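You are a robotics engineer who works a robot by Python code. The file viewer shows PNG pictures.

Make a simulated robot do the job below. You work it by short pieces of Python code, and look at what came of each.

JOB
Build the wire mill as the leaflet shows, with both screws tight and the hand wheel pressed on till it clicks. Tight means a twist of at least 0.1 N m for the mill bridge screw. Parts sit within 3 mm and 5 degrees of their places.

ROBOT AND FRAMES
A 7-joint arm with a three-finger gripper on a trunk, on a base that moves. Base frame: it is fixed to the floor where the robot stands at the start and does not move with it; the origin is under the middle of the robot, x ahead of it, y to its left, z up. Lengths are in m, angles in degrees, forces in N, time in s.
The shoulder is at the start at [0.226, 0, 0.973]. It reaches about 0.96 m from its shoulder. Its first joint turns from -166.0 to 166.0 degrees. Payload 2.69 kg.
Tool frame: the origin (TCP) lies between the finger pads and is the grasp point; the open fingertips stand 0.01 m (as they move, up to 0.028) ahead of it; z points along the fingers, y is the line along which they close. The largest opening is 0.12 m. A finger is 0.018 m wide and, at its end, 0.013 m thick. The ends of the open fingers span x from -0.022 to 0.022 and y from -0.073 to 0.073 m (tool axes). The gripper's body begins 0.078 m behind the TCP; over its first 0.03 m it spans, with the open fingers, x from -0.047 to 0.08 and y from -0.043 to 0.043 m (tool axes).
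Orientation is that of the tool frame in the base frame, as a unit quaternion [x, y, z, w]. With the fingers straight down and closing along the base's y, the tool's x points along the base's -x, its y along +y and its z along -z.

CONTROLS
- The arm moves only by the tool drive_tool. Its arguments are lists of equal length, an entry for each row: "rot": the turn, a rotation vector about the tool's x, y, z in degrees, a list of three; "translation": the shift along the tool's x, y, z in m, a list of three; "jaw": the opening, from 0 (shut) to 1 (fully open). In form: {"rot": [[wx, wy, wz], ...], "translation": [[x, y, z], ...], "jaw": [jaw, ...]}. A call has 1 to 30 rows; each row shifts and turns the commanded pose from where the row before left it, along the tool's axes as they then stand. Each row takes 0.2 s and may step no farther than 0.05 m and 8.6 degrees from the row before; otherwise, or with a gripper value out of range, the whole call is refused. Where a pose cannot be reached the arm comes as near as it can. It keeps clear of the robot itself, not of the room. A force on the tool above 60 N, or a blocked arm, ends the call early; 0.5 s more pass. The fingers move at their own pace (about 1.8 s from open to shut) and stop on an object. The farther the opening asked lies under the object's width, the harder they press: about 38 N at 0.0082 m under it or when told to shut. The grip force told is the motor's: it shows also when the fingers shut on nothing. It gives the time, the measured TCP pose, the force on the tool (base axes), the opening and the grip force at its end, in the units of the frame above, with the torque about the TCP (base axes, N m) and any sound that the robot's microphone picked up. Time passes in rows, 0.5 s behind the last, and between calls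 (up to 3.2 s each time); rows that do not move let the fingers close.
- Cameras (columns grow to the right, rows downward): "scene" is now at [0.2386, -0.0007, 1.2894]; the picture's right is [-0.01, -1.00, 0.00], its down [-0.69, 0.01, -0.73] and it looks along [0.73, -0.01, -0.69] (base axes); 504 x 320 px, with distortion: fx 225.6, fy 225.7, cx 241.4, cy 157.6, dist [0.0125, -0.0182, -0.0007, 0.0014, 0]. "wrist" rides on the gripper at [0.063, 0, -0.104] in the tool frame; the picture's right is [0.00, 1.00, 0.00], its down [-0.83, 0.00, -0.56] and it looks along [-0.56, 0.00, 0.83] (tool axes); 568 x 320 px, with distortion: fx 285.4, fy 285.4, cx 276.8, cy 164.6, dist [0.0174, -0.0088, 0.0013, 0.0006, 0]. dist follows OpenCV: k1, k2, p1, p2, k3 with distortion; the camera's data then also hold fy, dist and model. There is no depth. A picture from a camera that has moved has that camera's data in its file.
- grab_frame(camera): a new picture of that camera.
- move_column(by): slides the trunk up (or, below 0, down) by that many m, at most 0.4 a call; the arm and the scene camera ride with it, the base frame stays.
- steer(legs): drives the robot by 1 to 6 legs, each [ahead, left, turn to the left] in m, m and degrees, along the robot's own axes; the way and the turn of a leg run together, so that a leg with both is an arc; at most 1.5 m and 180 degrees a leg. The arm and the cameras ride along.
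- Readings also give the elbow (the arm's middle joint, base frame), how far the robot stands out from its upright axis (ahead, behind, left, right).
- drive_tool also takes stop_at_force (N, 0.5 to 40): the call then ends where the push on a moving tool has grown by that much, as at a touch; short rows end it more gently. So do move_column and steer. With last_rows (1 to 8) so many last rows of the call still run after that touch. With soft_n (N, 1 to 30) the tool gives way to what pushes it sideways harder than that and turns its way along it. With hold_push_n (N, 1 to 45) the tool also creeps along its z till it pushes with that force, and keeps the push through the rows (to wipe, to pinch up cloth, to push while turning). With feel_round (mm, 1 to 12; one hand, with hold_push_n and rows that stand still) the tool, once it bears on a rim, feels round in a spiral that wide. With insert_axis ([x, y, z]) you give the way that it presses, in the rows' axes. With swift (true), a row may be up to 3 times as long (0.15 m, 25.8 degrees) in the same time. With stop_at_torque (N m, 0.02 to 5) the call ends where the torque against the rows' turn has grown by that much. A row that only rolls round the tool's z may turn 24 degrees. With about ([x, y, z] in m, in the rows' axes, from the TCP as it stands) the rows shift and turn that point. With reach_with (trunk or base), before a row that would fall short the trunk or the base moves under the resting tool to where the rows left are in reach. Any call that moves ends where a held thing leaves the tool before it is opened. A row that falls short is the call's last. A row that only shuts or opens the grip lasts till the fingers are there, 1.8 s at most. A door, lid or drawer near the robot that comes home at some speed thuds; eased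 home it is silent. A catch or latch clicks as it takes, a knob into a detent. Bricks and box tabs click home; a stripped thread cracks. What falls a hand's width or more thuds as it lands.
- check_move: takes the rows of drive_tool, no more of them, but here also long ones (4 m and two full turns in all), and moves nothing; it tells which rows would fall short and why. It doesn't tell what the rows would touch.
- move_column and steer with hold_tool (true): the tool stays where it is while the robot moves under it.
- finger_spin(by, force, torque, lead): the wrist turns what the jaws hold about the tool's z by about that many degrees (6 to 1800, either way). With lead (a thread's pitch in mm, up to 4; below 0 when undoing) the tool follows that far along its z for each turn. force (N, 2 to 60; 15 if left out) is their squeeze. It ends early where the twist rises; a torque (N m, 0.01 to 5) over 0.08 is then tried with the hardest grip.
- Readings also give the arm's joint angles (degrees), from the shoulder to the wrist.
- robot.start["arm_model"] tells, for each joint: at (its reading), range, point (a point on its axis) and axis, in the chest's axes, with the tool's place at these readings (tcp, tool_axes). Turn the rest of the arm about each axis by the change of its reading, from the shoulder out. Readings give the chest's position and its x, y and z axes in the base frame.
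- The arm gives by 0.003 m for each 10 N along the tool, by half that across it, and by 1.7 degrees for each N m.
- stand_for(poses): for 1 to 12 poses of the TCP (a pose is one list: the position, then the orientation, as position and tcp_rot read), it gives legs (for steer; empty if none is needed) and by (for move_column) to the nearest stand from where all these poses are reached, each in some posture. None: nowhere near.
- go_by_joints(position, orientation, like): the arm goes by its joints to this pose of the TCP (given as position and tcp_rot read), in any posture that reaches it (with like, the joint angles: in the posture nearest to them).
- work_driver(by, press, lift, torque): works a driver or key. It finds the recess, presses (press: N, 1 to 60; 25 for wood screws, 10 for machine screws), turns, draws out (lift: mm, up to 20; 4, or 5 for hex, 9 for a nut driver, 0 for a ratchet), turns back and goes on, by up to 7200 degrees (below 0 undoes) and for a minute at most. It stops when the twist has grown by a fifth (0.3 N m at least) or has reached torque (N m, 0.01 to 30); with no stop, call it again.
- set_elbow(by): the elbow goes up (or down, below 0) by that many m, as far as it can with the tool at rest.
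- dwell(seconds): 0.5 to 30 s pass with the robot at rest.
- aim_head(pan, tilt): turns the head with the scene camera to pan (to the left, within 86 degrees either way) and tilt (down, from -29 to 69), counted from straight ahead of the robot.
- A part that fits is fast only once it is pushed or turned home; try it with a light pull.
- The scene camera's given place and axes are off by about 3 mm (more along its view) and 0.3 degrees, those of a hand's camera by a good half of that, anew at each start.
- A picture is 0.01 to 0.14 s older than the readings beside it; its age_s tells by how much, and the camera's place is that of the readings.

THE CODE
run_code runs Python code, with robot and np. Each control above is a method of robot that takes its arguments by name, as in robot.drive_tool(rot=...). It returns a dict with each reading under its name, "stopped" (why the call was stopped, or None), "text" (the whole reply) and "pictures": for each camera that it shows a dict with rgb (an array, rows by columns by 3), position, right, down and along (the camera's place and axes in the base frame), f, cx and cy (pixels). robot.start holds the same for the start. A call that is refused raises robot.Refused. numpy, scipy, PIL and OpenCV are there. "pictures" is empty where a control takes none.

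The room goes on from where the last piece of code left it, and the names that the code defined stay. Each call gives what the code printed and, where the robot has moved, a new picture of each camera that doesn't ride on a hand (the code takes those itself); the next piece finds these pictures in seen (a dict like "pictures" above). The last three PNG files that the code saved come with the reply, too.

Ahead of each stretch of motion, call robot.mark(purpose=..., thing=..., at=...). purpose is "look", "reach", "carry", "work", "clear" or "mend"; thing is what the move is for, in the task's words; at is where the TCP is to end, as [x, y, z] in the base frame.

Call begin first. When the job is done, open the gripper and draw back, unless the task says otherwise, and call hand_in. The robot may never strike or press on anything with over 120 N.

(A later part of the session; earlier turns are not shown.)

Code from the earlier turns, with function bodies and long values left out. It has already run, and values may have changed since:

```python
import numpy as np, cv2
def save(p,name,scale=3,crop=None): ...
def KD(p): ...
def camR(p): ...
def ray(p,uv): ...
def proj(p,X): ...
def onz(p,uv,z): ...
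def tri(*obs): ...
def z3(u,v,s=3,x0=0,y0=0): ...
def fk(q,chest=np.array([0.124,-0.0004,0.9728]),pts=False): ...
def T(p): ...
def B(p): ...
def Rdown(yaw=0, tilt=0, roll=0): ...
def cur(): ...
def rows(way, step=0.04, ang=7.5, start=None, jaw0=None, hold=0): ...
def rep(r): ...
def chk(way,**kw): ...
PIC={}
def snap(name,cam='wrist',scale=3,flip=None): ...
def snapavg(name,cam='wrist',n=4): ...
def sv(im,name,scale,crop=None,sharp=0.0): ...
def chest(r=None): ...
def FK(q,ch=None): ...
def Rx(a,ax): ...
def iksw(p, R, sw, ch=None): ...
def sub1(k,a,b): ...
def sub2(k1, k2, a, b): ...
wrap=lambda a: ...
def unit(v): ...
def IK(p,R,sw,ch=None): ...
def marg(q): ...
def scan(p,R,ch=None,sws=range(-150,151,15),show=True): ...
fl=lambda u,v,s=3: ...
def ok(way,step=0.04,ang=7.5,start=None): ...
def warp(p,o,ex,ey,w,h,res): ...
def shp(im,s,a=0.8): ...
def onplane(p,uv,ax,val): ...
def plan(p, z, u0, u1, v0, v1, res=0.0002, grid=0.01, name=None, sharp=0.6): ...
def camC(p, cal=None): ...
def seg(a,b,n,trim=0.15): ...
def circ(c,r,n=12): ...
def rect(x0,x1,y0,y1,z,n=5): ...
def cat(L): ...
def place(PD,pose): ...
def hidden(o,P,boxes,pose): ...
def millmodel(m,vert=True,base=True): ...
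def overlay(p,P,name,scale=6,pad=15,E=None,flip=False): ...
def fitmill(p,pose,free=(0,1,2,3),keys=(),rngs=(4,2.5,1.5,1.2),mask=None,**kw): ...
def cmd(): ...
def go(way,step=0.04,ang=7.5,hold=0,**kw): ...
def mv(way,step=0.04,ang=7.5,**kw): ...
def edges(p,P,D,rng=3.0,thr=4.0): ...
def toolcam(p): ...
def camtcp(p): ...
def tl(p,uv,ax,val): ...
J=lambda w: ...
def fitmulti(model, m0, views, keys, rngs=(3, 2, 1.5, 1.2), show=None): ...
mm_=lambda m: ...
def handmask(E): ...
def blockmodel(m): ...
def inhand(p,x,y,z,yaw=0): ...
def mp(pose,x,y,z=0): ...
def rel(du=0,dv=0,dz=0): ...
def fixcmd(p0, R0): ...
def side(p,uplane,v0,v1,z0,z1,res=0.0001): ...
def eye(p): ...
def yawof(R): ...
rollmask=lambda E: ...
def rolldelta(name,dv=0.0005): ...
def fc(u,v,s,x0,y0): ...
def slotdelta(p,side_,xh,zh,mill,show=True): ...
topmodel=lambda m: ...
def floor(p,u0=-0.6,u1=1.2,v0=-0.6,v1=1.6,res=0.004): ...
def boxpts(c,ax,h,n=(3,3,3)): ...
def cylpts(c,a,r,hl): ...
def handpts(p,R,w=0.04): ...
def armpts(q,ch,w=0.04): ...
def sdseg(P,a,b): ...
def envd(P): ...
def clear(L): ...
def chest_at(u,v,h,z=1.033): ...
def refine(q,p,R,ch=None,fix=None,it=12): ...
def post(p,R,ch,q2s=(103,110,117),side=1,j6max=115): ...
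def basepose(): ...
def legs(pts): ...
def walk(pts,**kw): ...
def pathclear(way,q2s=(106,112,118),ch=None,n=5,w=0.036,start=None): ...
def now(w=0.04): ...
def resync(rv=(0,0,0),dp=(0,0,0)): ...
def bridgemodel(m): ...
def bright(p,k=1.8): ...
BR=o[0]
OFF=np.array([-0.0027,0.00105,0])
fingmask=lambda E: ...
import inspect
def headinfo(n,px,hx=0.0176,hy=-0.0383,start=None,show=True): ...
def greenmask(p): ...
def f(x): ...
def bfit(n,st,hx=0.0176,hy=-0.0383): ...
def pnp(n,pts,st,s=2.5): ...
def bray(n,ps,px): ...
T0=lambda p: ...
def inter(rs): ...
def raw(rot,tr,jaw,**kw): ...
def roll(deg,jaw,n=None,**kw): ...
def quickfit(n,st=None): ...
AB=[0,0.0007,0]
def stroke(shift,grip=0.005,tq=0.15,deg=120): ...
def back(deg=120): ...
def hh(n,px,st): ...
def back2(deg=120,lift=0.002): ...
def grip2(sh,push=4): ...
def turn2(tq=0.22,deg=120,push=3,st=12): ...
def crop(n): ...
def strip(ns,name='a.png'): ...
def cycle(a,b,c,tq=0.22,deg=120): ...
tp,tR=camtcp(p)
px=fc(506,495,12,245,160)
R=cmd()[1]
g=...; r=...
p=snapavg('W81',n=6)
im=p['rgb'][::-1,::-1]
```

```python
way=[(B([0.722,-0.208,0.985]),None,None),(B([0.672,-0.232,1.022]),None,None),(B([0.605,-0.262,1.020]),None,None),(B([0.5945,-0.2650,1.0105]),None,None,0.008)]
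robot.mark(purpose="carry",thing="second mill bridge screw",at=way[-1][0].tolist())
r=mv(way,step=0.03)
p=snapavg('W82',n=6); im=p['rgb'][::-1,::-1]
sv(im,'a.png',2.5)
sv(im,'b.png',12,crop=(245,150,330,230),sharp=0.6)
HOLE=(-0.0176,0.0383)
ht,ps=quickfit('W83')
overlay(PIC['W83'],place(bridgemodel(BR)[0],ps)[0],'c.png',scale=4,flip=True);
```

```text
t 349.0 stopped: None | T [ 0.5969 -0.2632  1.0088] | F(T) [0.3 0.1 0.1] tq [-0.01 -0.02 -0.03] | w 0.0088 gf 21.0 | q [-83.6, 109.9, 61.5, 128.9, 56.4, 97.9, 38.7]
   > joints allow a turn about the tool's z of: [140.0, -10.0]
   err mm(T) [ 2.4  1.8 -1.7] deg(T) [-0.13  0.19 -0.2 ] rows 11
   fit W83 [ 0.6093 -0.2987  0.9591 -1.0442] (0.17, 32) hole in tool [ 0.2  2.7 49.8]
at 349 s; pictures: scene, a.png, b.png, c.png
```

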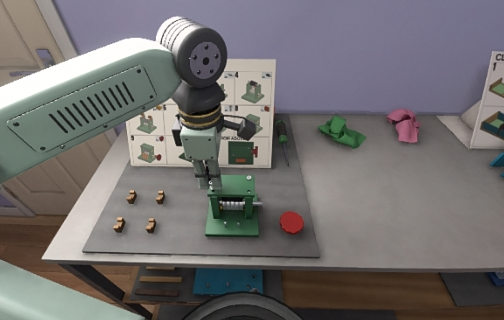

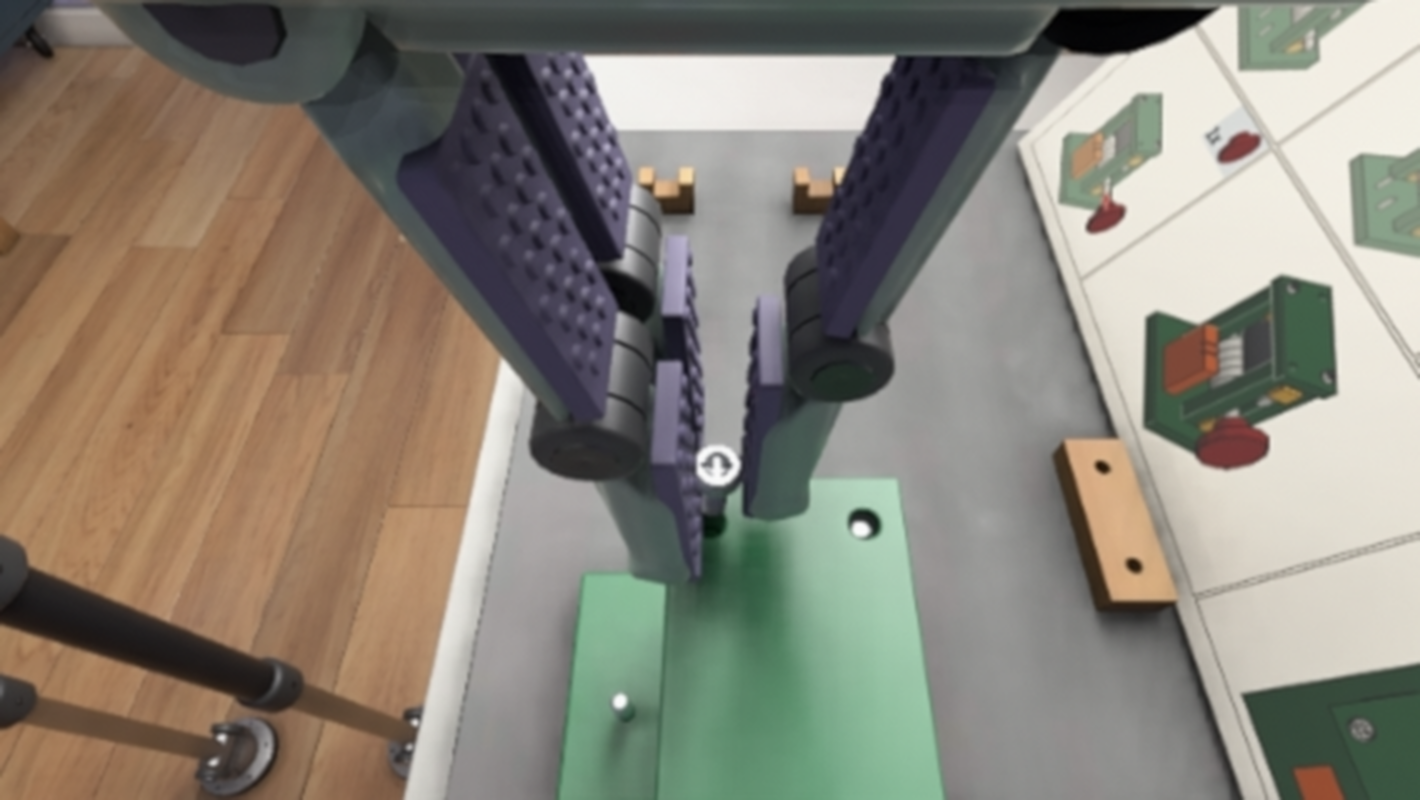

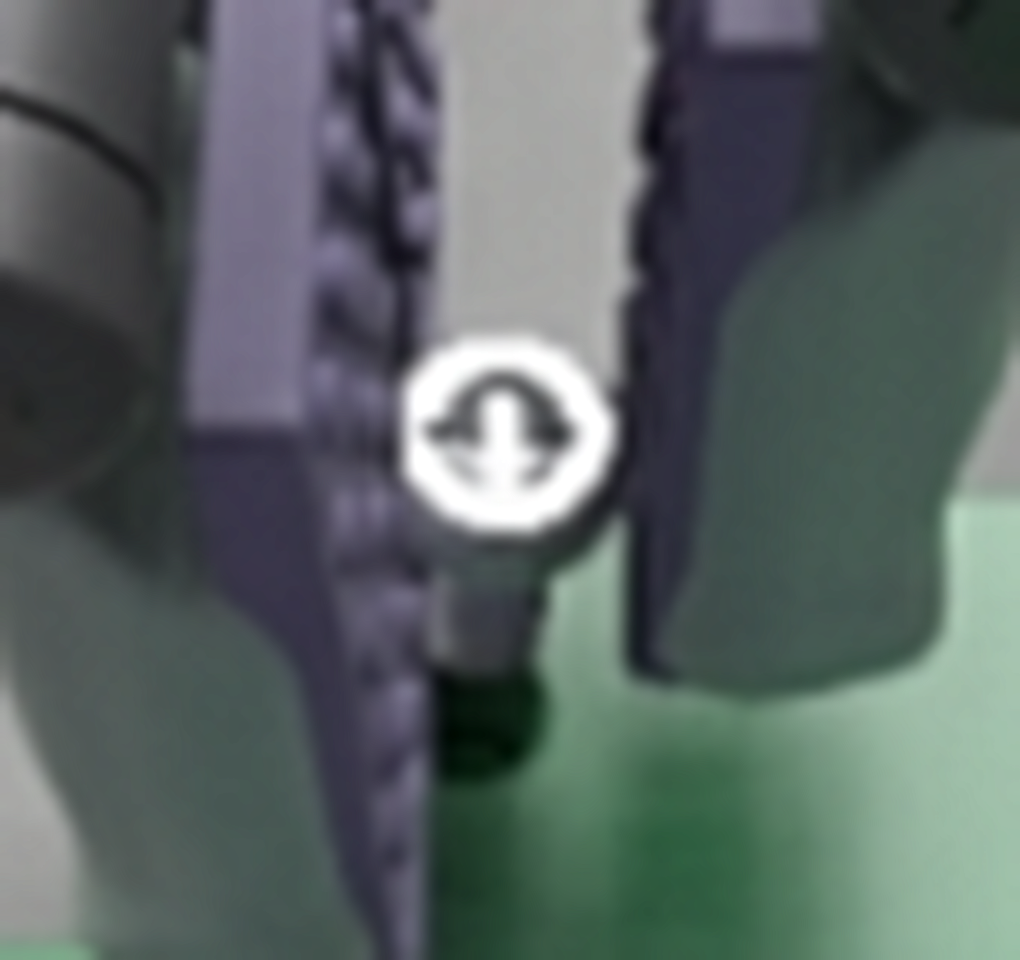

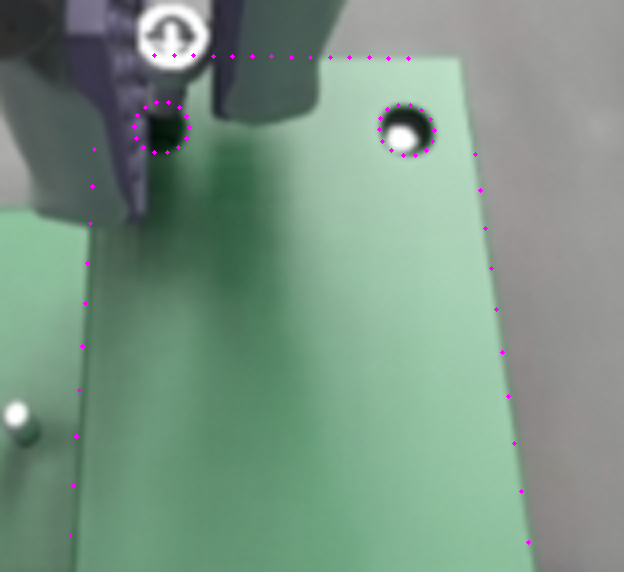

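```python
p=PIC['W82']
for z in (0.043,0.045):
    print('tip',np.round((tl(p,fc(484,625,12,245,150),2,z)-OFF)*1000,1))
print('head',np.round((tl(p,fc(507,432,12,245,150),2,0.0240)-OFF)*1000,1))
print('hole',np.round((tl(p,fc(480,714,12,245,150),2,0.0498)-OFF)*1000,1))
print('screw1 tip W53',np.round((tl(PIC['W53'],fc(465,916,10,240,110),2,0.0425)-OFF)*1000,1))
```

```text
tip [-0.9  2.1 43. ]
tip [-1.8  2.2 45. ]
head [-1.1  0.9 24. ]
hole [ 0.6  2.4 49.8]
screw1 tip W53 [-1.   1.4 42.5]
at 349 s; pictures: none, as the robot has not moved
```

```python
R=cmd()[1]; g1=cmd()[0]+R@np.array([0.0016,0.0006,0.002]); g=g1+[0,0,-0.015]
robot.mark(purpose="carry",thing="second mill bridge screw",at=g.tolist())
r=go([(g1,None,None,0.003),(g,None,None)],step=0.002,stop_at_force=3)
if r['stopped']: fixcmd(g,R)
ht,ps=quickfit('W84')
sv(PIC['W84']['rgb'][::-1,::-1],'b.png',12,crop=(245,150,330,230),sharp=0.6)
```

```text
t 351.6 stopped: stopped in row 9: the force on the tool changed by as much as was asked; the commanded pose now lies on the row's line, as far along as the tool got | T [ 0.5959 -0.2654  0.9946] | F(T) [-1.2 -0.3  0. ] tq [0.01 0.06 0.03] | w 0.0088 gf 20.5 | q [-83.5, 109.0, 63.2, 130.5, 57.7, 96.6, 38.0]
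   > joints allow a turn about the tool's z of: [140.0, -10.0]
   > stopped in row 9: the force on the tool changed by as much as was asked; the commanded pose now lies on the row's line, as far along as the tool got
   err mm(T) [2.  1.2 1.1] deg(T) [-0.25  0.38 -0.04] rows 9
   (cmd reset to measured)
   fit W84 [ 0.609  -0.2993  0.9596 -1.405 ] (0.15, 30) hole in tool [-2.6  0.8 34.3]
at 352 s; pictures: scene, b.png
```

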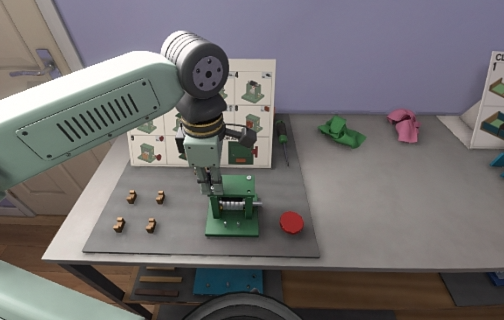

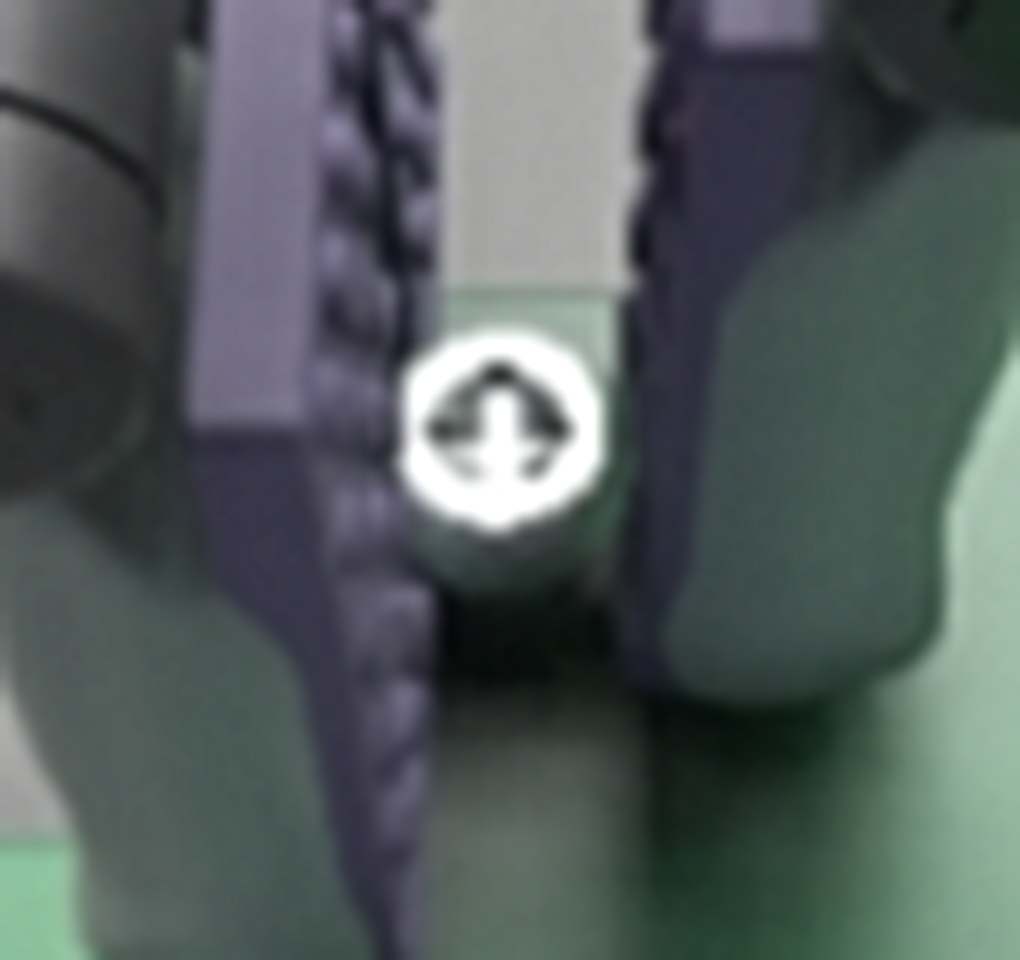

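```python
for seq in ([6],[5,-6],[5,-7],[5,-8],[5,-10],[5,-12]):
    rot=[]
    for k in seq: rot+=[[0,0,23*np.sign(k)]]*abs(k)
    t=robot.check_move(rot=[[float(x) for x in r_] for r_ in rot],translation=[[0,0,0]]*len(rot),jaw=[0.1]*len(rot))['text']
    print(seq,t[:600]); print()
```

```text
[6] every row is in reach

[5, -6] every row is in reach

[5, -7] every row is in reach

[5, -8] every row is in reach

[5, -10] every row is in reach

[5, -12] every row is in reach
at 352 s; pictures: scene
```

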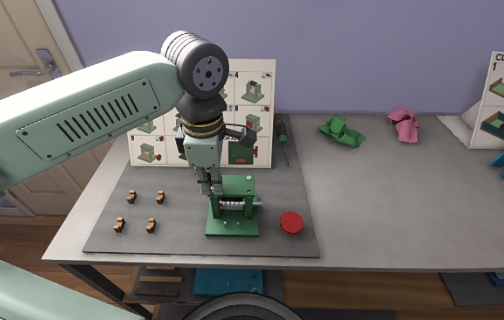

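```python
robot.mark(purpose="work",thing="second mill bridge screw",at=(cur()[0]-[0,0,0.003]).tolist())
r=raw([[0,0,22]]*5,[[0,0,0]]*5,[J(0.003)]*5,hold_push_n=2,stop_at_torque=0.2,about=AB)
ht,ps=quickfit('W85')
sv(PIC['W85']['rgb'][::-1,::-1],'a.png',2.5)
```

```text
t 353.1 stopped: None | T [ 0.5936 -0.2673  0.9937] | F(T) [-7.2 -0.1  1.2] tq [-0.01  0.14  0.01] | w 0.0088 gf 20.6 | q [-71.5, 89.7, 54.7, 130.8, 65.1, 116.5, 136.3]
   > joints allow a turn about the tool's z of: [30.0, -110.0]
   yaw -20.6
   fit W85 [ 0.6127 -0.3024  0.963  -0.5732] (0.18, 55) hole in tool [ 0.4  2.7 31.2]
at 353 s; pictures: scene, a.png
```

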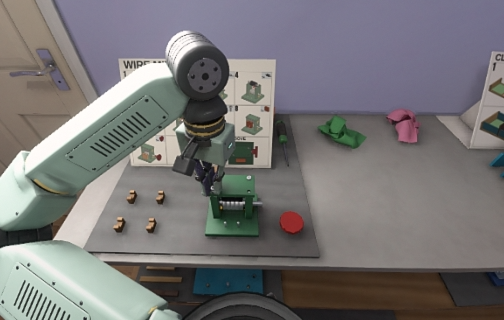

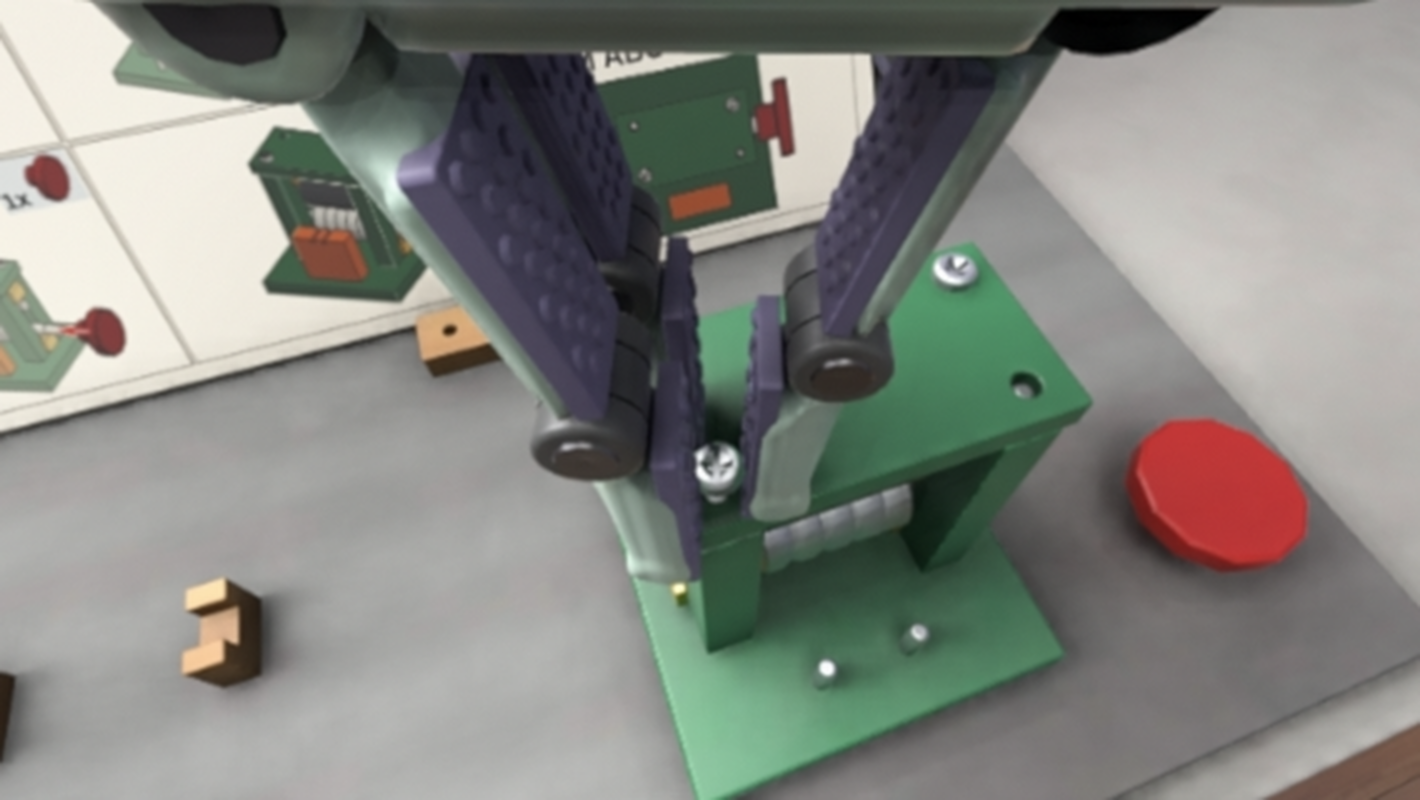

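```python
Rc=cur()[1]; sh=Rc.T@B([-0.0012,0,0.0012])
rot=[[0,0,0]]*2+[[0,0,-24]]*8; tr=[[0,0,0],sh.tolist()]+[[0,0,0]]*8
print(robot.check_move(rot=rot,translation=tr,jaw=[J(0.016)]*10)['text'])
r=raw(rot,tr,[J(0.016)]*10,about=AB)
ht,ps=quickfit('W86')
sv(PIC['W86']['rgb'][::-1,::-1],'a.png',2.5)
sv(PIC['W86']['rgb'][::-1,::-1],'b.png',16,crop=(255,160,320,220),sharp=0.6)
```

```text
every row is in reach
t 356.5 stopped: None | T [ 0.595  -0.2645  0.9926] | F(T) [-0.6  0.2 -0.9] tq [-0.   -0.01  0.  ] | w 0.0159 gf 0.0 | q [-85.2, 112.1, 64.3, 130.7, 56.6, 93.5, -42.2]
   > joints allow a turn about the tool's z of: [220.0, 0.0]
   yaw 171.4
   fit W86 [ 0.606  -0.3041  0.9598 -0.6622] (0.35, 85) hole in tool [-2.1 -0.  31.8]
at 357 s; pictures: scene, a.png, b.png
```

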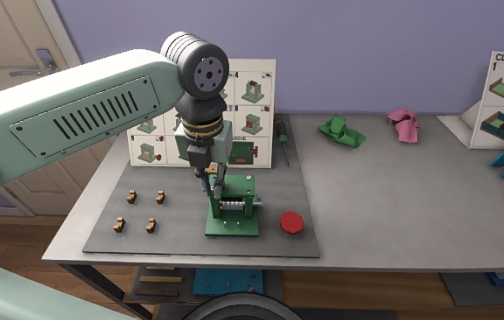

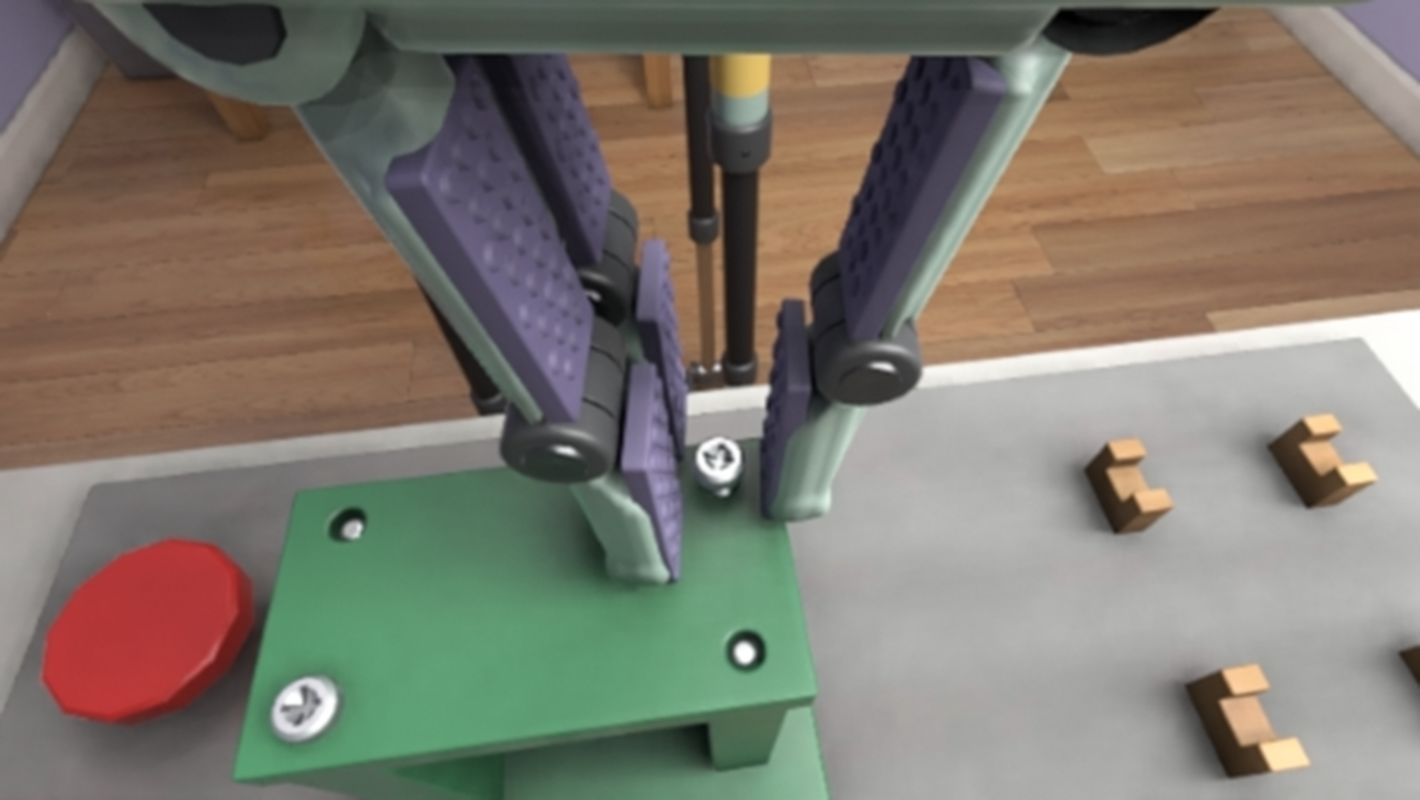

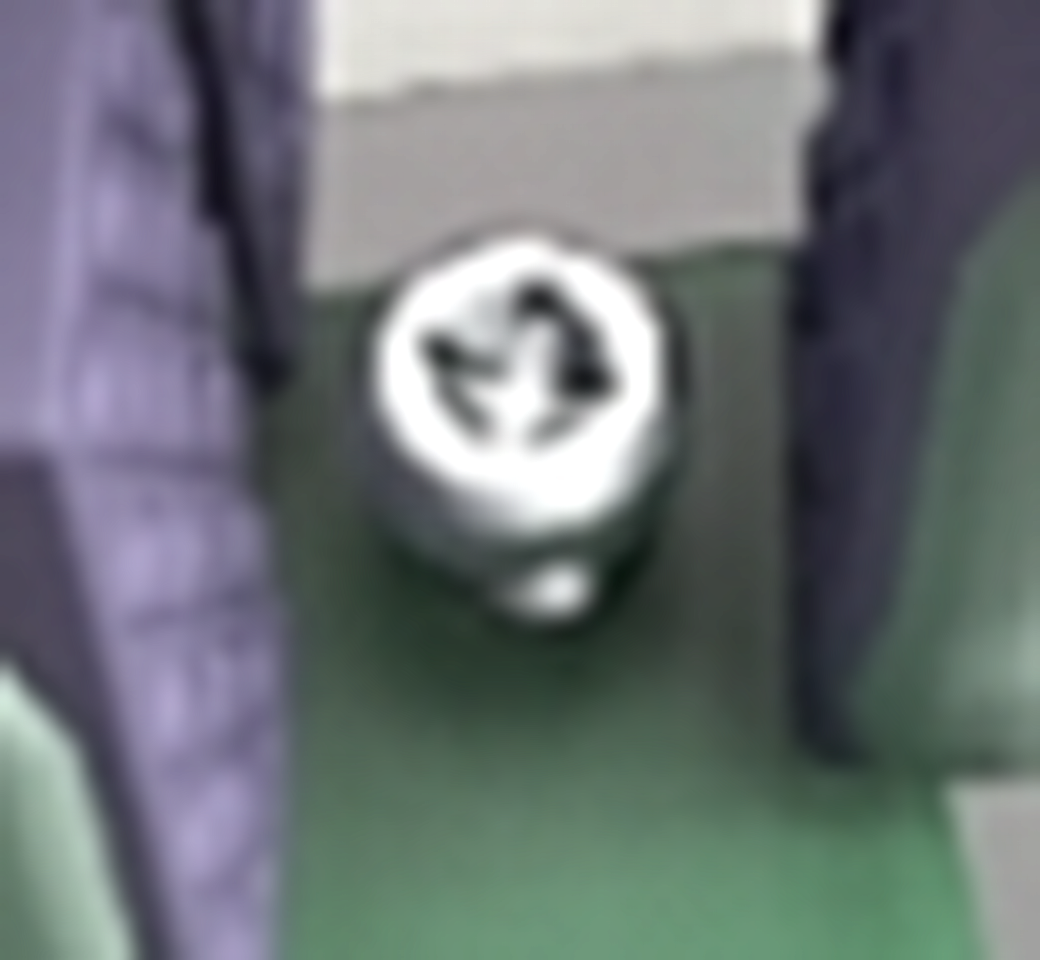

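```python
def lstroke(shift,grip=0.004,deg=192,tq=0.15):
    n=int(np.ceil(deg/24)); rot=[[0,0,0]]+[[0,0,deg/n]]*n; tr=[[0,0,0]]*(n+1); jaw=[J(grip)]*(n+1)
    if shift is not None: rot=[[0,0,0]]+rot; tr=[list(map(float,shift))]+tr; jaw=[J(0.013)]+jaw
    return raw(rot,tr,jaw,stop_at_torque=tq,about=AB)
ST180=[0.606,-0.3041,0.9598,-0.5]
r=lstroke([-0.0006,0,-0.001])
snapavg('W87')
if not r['stopped']:
    r=back(192)
    ht,ps=quickfit('W88',ST180)
strip(['W86','W87','W88'])
s=snapavg('S88','scene',n=4)
print(np.abs(s['rgb'][200:240,200:265].astype(float)-PIC['S68']['rgb'][200:240,200:265]).mean())
```

```text
t 359.3 stopped: None | T [ 0.5936 -0.2664  0.9937] | F(T) [-3.4  2.6  0.2] tq [0.01 0.02 0.04] | w 0.0086 gf 23.5 | q [-79.8, 102.8, 60.9, 130.8, 60.4, 102.8, 144.3]
   > joints allow a turn about the tool's z of: [30.0, -40.0]
   yaw -21.0
t 361.8 stopped: None | T [ 0.594  -0.2646  0.995 ] | F(T) [-0.7  1.2  0.3] tq [ 0.01 -0.02  0.02] | w 0.0149 gf 0.2 | q [-84.9, 111.3, 63.8, 130.7, 56.8, 94.4, -42.7]
   > joints allow a turn about the tool's z of: [220.0, 0.0]
   yaw 171.6
   fit W88 [ 0.6061 -0.3048  0.9607 -0.6829] (0.32, 88) hole in tool [-1.  -0.2 33.6]
4.465128205128205
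at 362 s; pictures: scene, a.png
```

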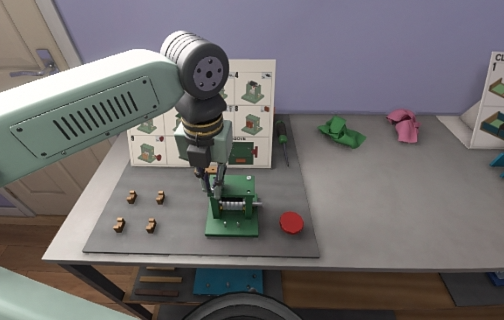

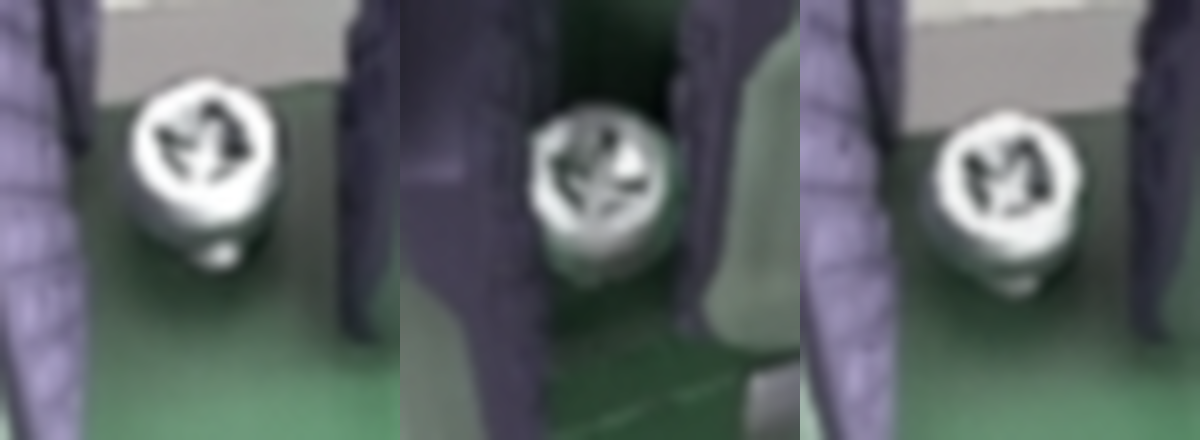

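```python
def headz(n,ps,hole):
    im=PIC[n]['rgb'][::-1,::-1][168:205,272:303].astype(float).min(2)
    big=cv2.resize(im,None,fx=8,fy=8,interpolation=cv2.INTER_CUBIC)>215
    from scipy import ndimage as ni
    lab,k=ni.label(ni.binary_fill_holes(ni.binary_closing(big,iterations=6)))
    if k==0: return None
    b=lab==(1+np.argmax(ni.sum(lab>0,lab,range(1,k+1)))); ys,xs=np.nonzero(b)
    w=xs.max()-xs.min(); cx=(xs.max()+xs.min())/2; cy=ys.min()+w/2*0.89
    o,d=bray(n,ps,fc(cx,cy,8,272,168)); h=np.array(hole); t=((h-o[:2])@d[:2])/(d[:2]@d[:2]); return np.round((o+t*d)*1000,1)
print(headz('W86',[0.606,-0.3041,0.9598,-0.6622],HOLE),headz('W88',ps,HOLE))
names=[]
for i in range(4):
    dz=float(np.clip(ht[2]-0.0340,-0.001,0.0008))
    sh=[0,0,dz] if abs(dz)>0.0009 else None
    r=lstroke(sh)
    if r['stopped'] or r['grip_width']<0.006 or np.linalg.norm(r['contact_force'])>8: break
    r=back(192)
    n='W89_%d'%i; ht,ps=quickfit(n,ST180); names.append(n); print('   head',headz(n,ps,HOLE))
    if r['stopped']: break
strip(names)
```

```text
[-17.7  37.5   9.7] [-17.7  37.7   8.9]
t 364.5 stopped: None | T [ 0.5938 -0.2677  0.9949] | F(T) [ 0.5 -0.1 -0.3] tq [0.01 0.01 0.  ] | w 0.008 gf 14.1 | q [-79.8, 102.6, 60.5, 130.9, 60.5, 103.0, 143.7]
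   > joints allow a turn about the tool's z of: [30.0, -50.0]
   yaw -20.8
t 367.0 stopped: None | T [ 0.5932 -0.2664  0.9945] | F(T) [ 0.2 -0.5 -0.9] tq [ 0.01 -0.   -0.01] | w 0.0153 gf 0.0 | q [-84.5, 111.0, 63.7, 130.6, 56.8, 94.7, -42.9]
   > joints allow a turn about the tool's z of: [220.0, -10.0]
   yaw 171.5
   fit W89_0 [ 0.6057 -0.3032  0.9599 -0.7007] (0.34, 87) hole in tool [-1.7 -0.6 33.7]
   head [-17.7  37.7   8.6]
t 369.7 stopped: None | T [ 0.5922 -0.2677  0.9933] | F(T) [-2.7 -0.2  0. ] tq [-0.06  0.06  0.01] | w 0.0078 gf 26.8 | q [-80.5, 103.8, 61.0, 130.9, 59.8, 101.8, 144.7]
   > joints allow a turn about the tool's z of: [30.0, -40.0]
   yaw -20.8
t 372.2 stopped: None | T [ 0.5944 -0.266   0.9923] | F(T) [ 0.1 -0.3 -0.2] tq [0.02 0.   0.02] | w 0.0153 gf 0.1 | q [-84.5, 110.5, 63.5, 130.8, 57.0, 95.0, -43.1]
   > joints allow a turn about the tool's z of: [220.0, -10.0]
   yaw 171.4
   fit W89_1 [ 0.6061 -0.3034  0.9588 -0.7554] (0.19, 77) hole in tool [-1.   0.2 34.8]
   head [-17.6  38.5   9.3]
t 374.9 stopped: None | T [ 0.5929 -0.2658  0.9944] | F(T) [-3.4  0.1  0.1] tq [ 0.01 -0.01  0.01] | w 0.0075 gf 24.9 | q [-81.4, 105.0, 61.5, 131.1, 59.5, 100.3, 145.4]
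   > joints allow a turn about the tool's z of: [30.0, -30.0]
   yaw -20.7
t 377.3 stopped: None | T [ 0.5934 -0.2649  0.9944] | F(T) [-0.8 -1.  -0.7] tq [ 0.03 -0.01  0.  ] | w 0.0143 gf 0.1 | q [-85.3, 111.8, 64.1, 130.9, 56.6, 93.5, -42.4]
   > joints allow a turn about the tool's z of: [220.0, 0.0]
   yaw 171.6
   fit W89_2 [ 0.6067 -0.3029  0.9609 -0.6342] (0.33, 82) hole in tool [-1.4 -0.9 32.6]
   head [-17.7  37.4   7.4]
t 380.2 stopped: None | T [ 0.5918 -0.2667  0.9939] | F(T) [-3.3  0.4  0.6] tq [0.01 0.07 0.  ] | w 0.0075 gf 13.0 | q [-79.9, 102.8, 60.7, 130.9, 60.4, 102.8, 144.3]
   > joints allow a turn about the tool's z of: [30.0, -40.0]
   yaw -21.2
t 382.7 stopped: None | T [ 0.5929 -0.2665  0.995 ] | F(T) [ 0.2  0.  -0.5] tq [-0.02 -0.02 -0.02] | w 0.0148 gf 0.0 | q [-84.8, 111.9, 63.8, 130.7, 56.5, 94.2, -42.8]
   > joints allow a turn about the tool's z of: [220.0, 0.0]
   yaw 171.5
   fit W89_3 [ 0.6068 -0.304   0.9603 -0.5148] (0.37, 83) hole in tool [-1.4 -0.9 34.9]
   head [-17.7  37.5   6.7]
at 383 s; pictures: scene, a.png
```

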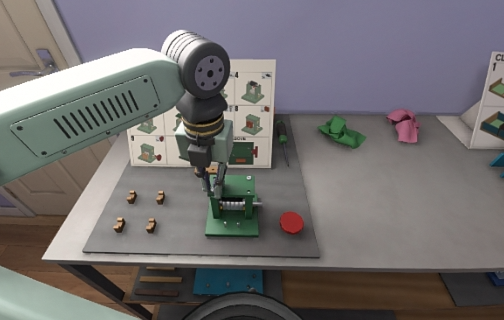

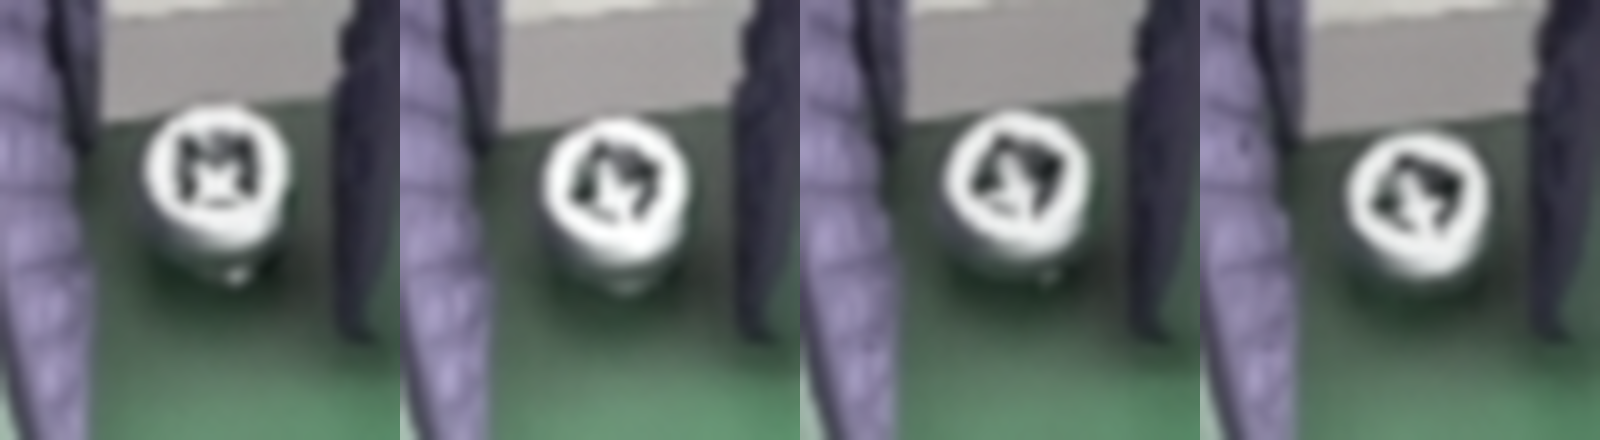

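```python
names=[]
for i in range(2):
    dz=float(np.clip(ht[2]-0.0335,-0.001,0.001))
    sh=[0,-0.0004 if ht[1]<-0.0005 else 0,dz] if abs(dz)>0.0007 else None
    r=lstroke(sh)
    if r['stopped'] or r['grip_width']<0.006 or np.linalg.norm(r['contact_force'])>8: break
    r=back(192)
    n='W90_%d'%i; ht,ps=quickfit(n,ST180); names.append(n); print('   head',headz(n,ps,HOLE))
    if r['stopped']: break
def pstroke(ht,deg=192,st=24,tq=0.22):
    sh=[float(np.clip(ht[0]+0.0015,-0.0015,0.0015)),float(np.clip(ht[1]-0.0000,-0.0015,0.0015)),float(np.clip(ht[2]-0.0325,0,0.003))]
    n=int(round(deg/st))
    return raw([[0,0,0]]*4+[[0,0,deg/n]]*n,[sh]+[[0,0,0]]*(n+3),[J(0.0135)]*3+[J(0.002)]*(n+1),hold_push_n=3.5,stop_at_torque=tq,about=AB)
if not r['stopped']:
    r=pstroke(ht)
    if not r['stopped'] and r['grip_width']>0.006:
        r=back2(192)
        n='W90_2'; ht,ps=quickfit(n,ST180); names.append(n); print('   head',headz(n,ps,HOLE))
strip(names)
```

```text
t 385.7 stopped: None | T [ 0.5934 -0.267   0.9922] | F(T) [-3.1  0.2  0.2] tq [-0.01  0.09  0.  ] | w 0.0085 gf 14.8 | q [-79.8, 102.7, 60.9, 130.8, 60.4, 102.9, 144.2]
   > joints allow a turn about the tool's z of: [30.0, -50.0]
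   yaw -20.9
t 388.2 stopped: None | T [ 0.594  -0.2662  0.995 ] | F(T) [0.  0.3 0.2] tq [-0.01 -0.01  0.01] | w 0.0149 gf 0.0 | q [-84.7, 110.8, 63.6, 130.8, 56.9, 94.8, -42.9]
   > joints allow a turn about the tool's z of: [220.0, -10.0]
   yaw 171.4
   fit W90_0 [ 0.6062 -0.3041  0.9606 -0.5937] (0.33, 83) hole in tool [-0.8 -0.5 33.7]
   head [-17.7  37.5   5.6]
t 390.8 stopped: None | T [ 0.5928 -0.2666  0.995 ] | F(T) [-0.4 -2.1  4.5] tq [-0.05  0.04  0.  ] | w 0.0 gf 0.4 | q [-80.3, 103.3, 60.7, 130.9, 60.2, 102.0, 144.4]
   > joints allow a turn about the tool's z of: [30.0, -40.0]
   yaw -20.8
t 393.0 stopped: None | T [ 0.5915 -0.2682  0.9947] | F(T) [-0.5  0.4  3.1] tq [ 0.02 -0.01 -0.02] | w 0.0 gf 32.0 | q [-73.7, 92.5, 55.8, 131.1, 63.9, 113.1, 173.9]
   > out of reach, approached as far as the arm can: row 6 (row 6: joint 6, 7 at its end (1 is at the shoulder); short by 0.0 m and 12.0 degrees)
   > joints allow a turn about the tool's z of: [0.0, -110.0]
   yaw -56.6
at 393 s; pictures: scene, a.png
```

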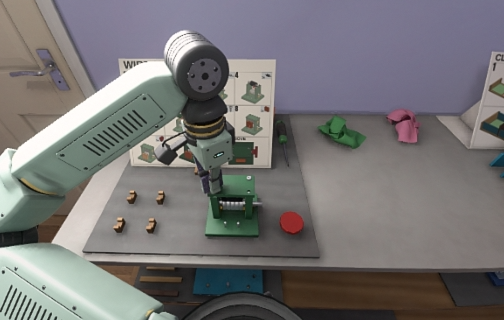

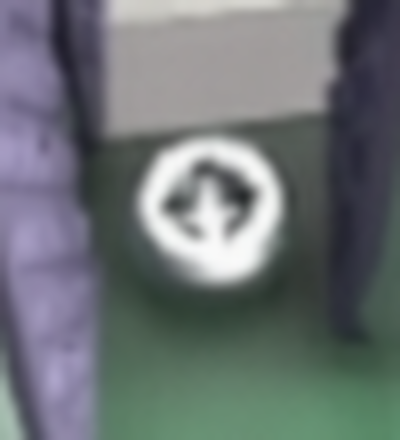

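```python
robot.mark(purpose="mend",thing="second mill bridge screw",at=cur()[0].tolist())
rot=[[0,0,0]]+[[0,0,-22.8]]*10
print(robot.check_move(rot=rot,translation=[[0,0,0]]*11,jaw=[J(0.016)]*11)['text'])
r=raw(rot,[[0,0,0]]*11,[J(0.016)]*11,about=AB)
n='W91'; ht,ps=quickfit(n,ST180); print('   head',headz(n,ps,HOLE))
strip(['W90_0','W91'])
sv(PIC[n]['rgb'][::-1,::-1],'b.png',2.5)
```

```text
every row is in reach
t 396.0 stopped: None | T [ 0.593  -0.2663  0.9938] | F(T) [ 0.1 -0.1  0.2] tq [-0.01  0.   -0.01] | w 0.016 gf 0.2 | q [-84.7, 110.4, 63.3, 131.0, 57.0, 95.0, -43.4]
   > joints allow a turn about the tool's z of: [220.0, -10.0]
   yaw 171.6
   fit W91 [ 0.6059 -0.3038  0.9596 -0.6442] (0.33, 85) hole in tool [-0.2 -0.9 33.7]
   head [-17.7  37.8   6.4]
at 396 s; pictures: scene, a.png, b.png
```

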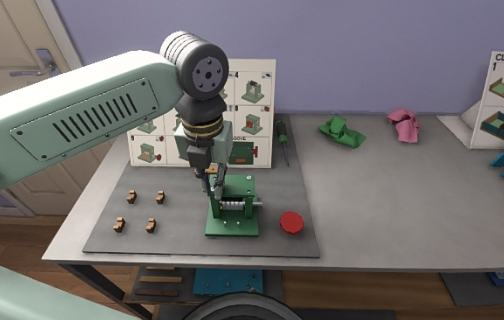

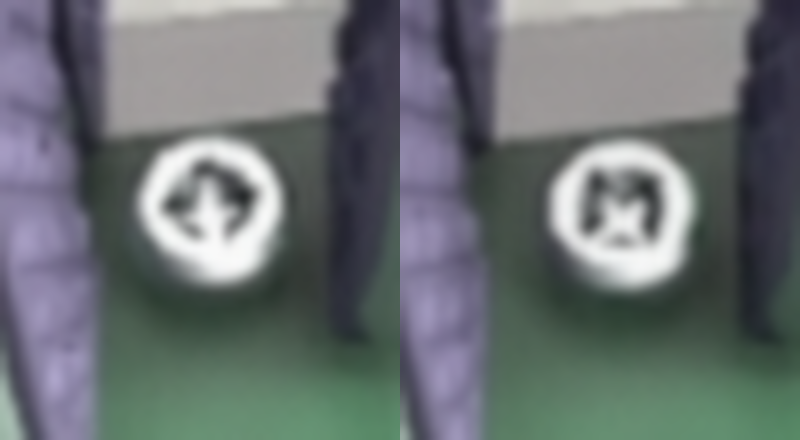

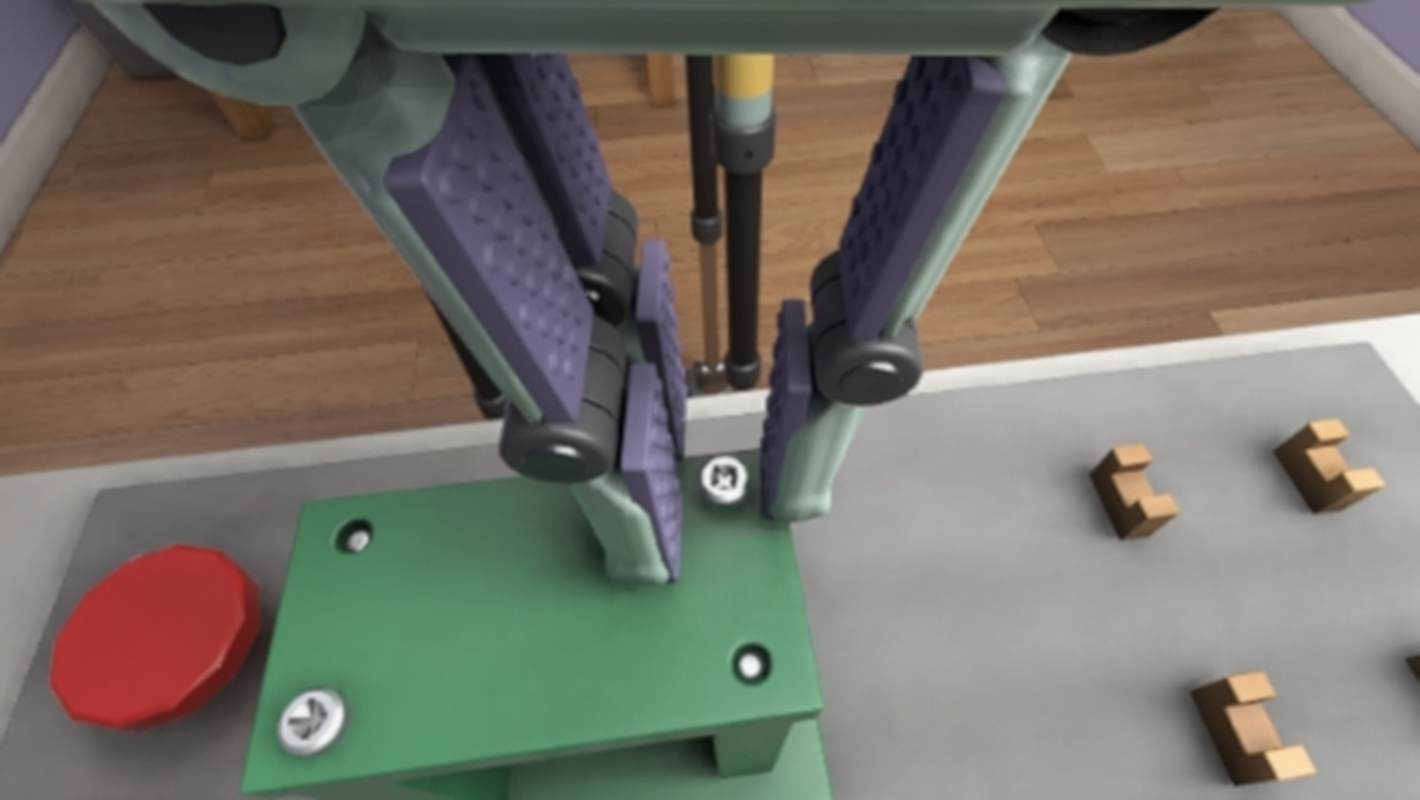

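```python
robot.mark(purpose="work",thing="second mill bridge screw",at=(cur()[0]-[0,0,0.002]).tolist())
def pcycle(ht,tag,st=24,deg=192):
    sh=[np.clip(ht[0]+0.0015,-0.0015,0.0015),np.clip(ht[1]+0.0001,-0.0015,0.0015),np.clip(ht[2]-0.0325,0,0.003)]
    r=grip2(sh); snapavg(tag+'g',n=2)
    if r['grip_width']<0.006 or r['stopped']: return r,None
    r=turn2(0.22,deg,3,st); snapavg(tag+'t',n=2)
    if r['stopped'] or r['grip_width']<0.006 or 'out of reach' in r['text']: return r,None
    r=back2(deg)
    ht,ps=quickfit(tag,ST180); print('   head',headz(tag,ps,HOLE))
    return r,(None if r['stopped'] else ht)
names=[]
for i in range(3):
    r,h2=pcycle(ht,'W92_%d'%i)
    if h2 is None: break
    ht=h2; names.append('W92_%d'%i)
snapavg('W92'); strip(names+['W92'])
```

```text
t 397.8 stopped: None | T [ 0.5946 -0.265   0.9907] | F(T) [-3.2  3.4  3.2] tq [0.07 0.07 0.  ] | w 0.0077 gf 37.5 | q [-84.5, 110.2, 63.9, 130.9, 57.5, 94.9, -42.8]
   > mean force: [-1.24, 0.69, 3.54]
   > joints allow a turn about the tool's z of: [220.0, -10.0]
   yaw 171.3
t 400.3 stopped: None | T [ 0.5927 -0.2672  0.9899] | F(T) [-4.1 -0.4  2.8] tq [-0.02  0.14 -0.01] | w 0.0076 gf 38.0 | q [-71.7, 89.3, 54.8, 131.2, 65.3, 116.3, 136.5]
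   > joints allow a turn about the tool's z of: [30.0, -120.0]
   yaw -20.7
t 403.0 stopped: None | T [ 0.5939 -0.2648  0.9923] | F(T) [ 0.2 -0.5  0.2] tq [ 0.02 -0.01 -0.03] | w 0.0144 gf 0.1 | q [-84.8, 111.2, 64.0, 130.7, 56.8, 94.3, -42.5]
   > joints allow a turn about the tool's z of: [220.0, 0.0]
   yaw 171.4
   fit W92_0 [ 0.6067 -0.3041  0.9586 -0.7787] (0.26, 75) hole in tool [-1.7  0.9 32.8]
   head [-17.6  38.7   6.8]
t 404.6 stopped: None | T [ 0.5937 -0.2649  0.991 ] | F(T) [-1.   4.2  2.9] tq [ 0.06 -0.1   0.02] | w 0.0085 gf 38.2 | q [-85.0, 111.3, 64.0, 131.1, 57.1, 94.1, -42.8]
   > mean force: [-0.6, 2.15, 3.91]
   > joints allow a turn about the tool's z of: [220.0, 0.0]
   yaw 171.5
t 407.1 stopped: None | T [ 0.592  -0.2671  0.9907] | F(T) [-3.7  1.1  2.5] tq [ 0.01 -0.    0.07] | w 0.0076 gf 38.3 | q [-71.7, 89.5, 54.7, 131.2, 65.2, 116.3, 136.6]
   > joints allow a turn about the tool's z of: [30.0, -120.0]
   yaw -21.0
t 409.8 stopped: None | T [ 0.5945 -0.2656  0.9922] | F(T) [-0.2 -1.4  3.7] tq [-0.14 -0.05 -0.03] | w 0.0144 gf 0.4 | q [-85.2, 111.7, 64.2, 130.8, 56.6, 93.6, -42.4]
   > joints allow a turn about the tool's z of: [220.0, 0.0]
   yaw 171.5
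   fit W92_1 [ 0.607  -0.3036  0.9608 -0.5524] (0.36, 86) hole in tool [-1.1 -0.9 30.8]
   head [-17.7  37.5   4.9]
t 411.4 stopped: None | T [ 0.5943 -0.2656  0.9912] | F(T) [-2.4 -0.2  3.6] tq [-0.03  0.04  0.02] | w 0.0084 gf 37.9 | q [-85.1, 111.8, 64.4, 130.7, 56.7, 93.8, -42.3]
   > mean force: [-1.13, -1.02, 3.28]
   > joints allow a turn about the tool's z of: [220.0, 0.0]
   yaw 171.5
t 413.9 stopped: None | T [ 0.5931 -0.267   0.9911] | F(T) [-3.4 -3.1  3.3] tq [ 0.05 -0.03 -0.01] | w 0.0071 gf 38.2 | q [-71.8, 89.3, 54.5, 131.2, 65.3, 116.4, 136.8]
   > joints allow a turn about the tool's z of: [30.0, -110.0]
   yaw -20.9
t 417.2 stopped: None | T [ 0.5956 -0.2645  0.9927] | F(T) [ 0.7 -0.5  0.3] tq [-0.01 -0.03  0.04] | w 0.0143 gf 0.1 | q [-84.8, 111.7, 63.9, 130.3, 56.5, 94.4, -42.4]
   > joints allow a turn about the tool's z of: [220.0, 0.0]
   yaw 171.5
   fit W92_2 [ 0.6065 -0.3037  0.9611 -0.6368] (0.31, 82) hole in tool [-2.3  0.1 32.7]
   head [-17.7  37.5   4.4]
at 417 s; pictures: scene, a.png
```

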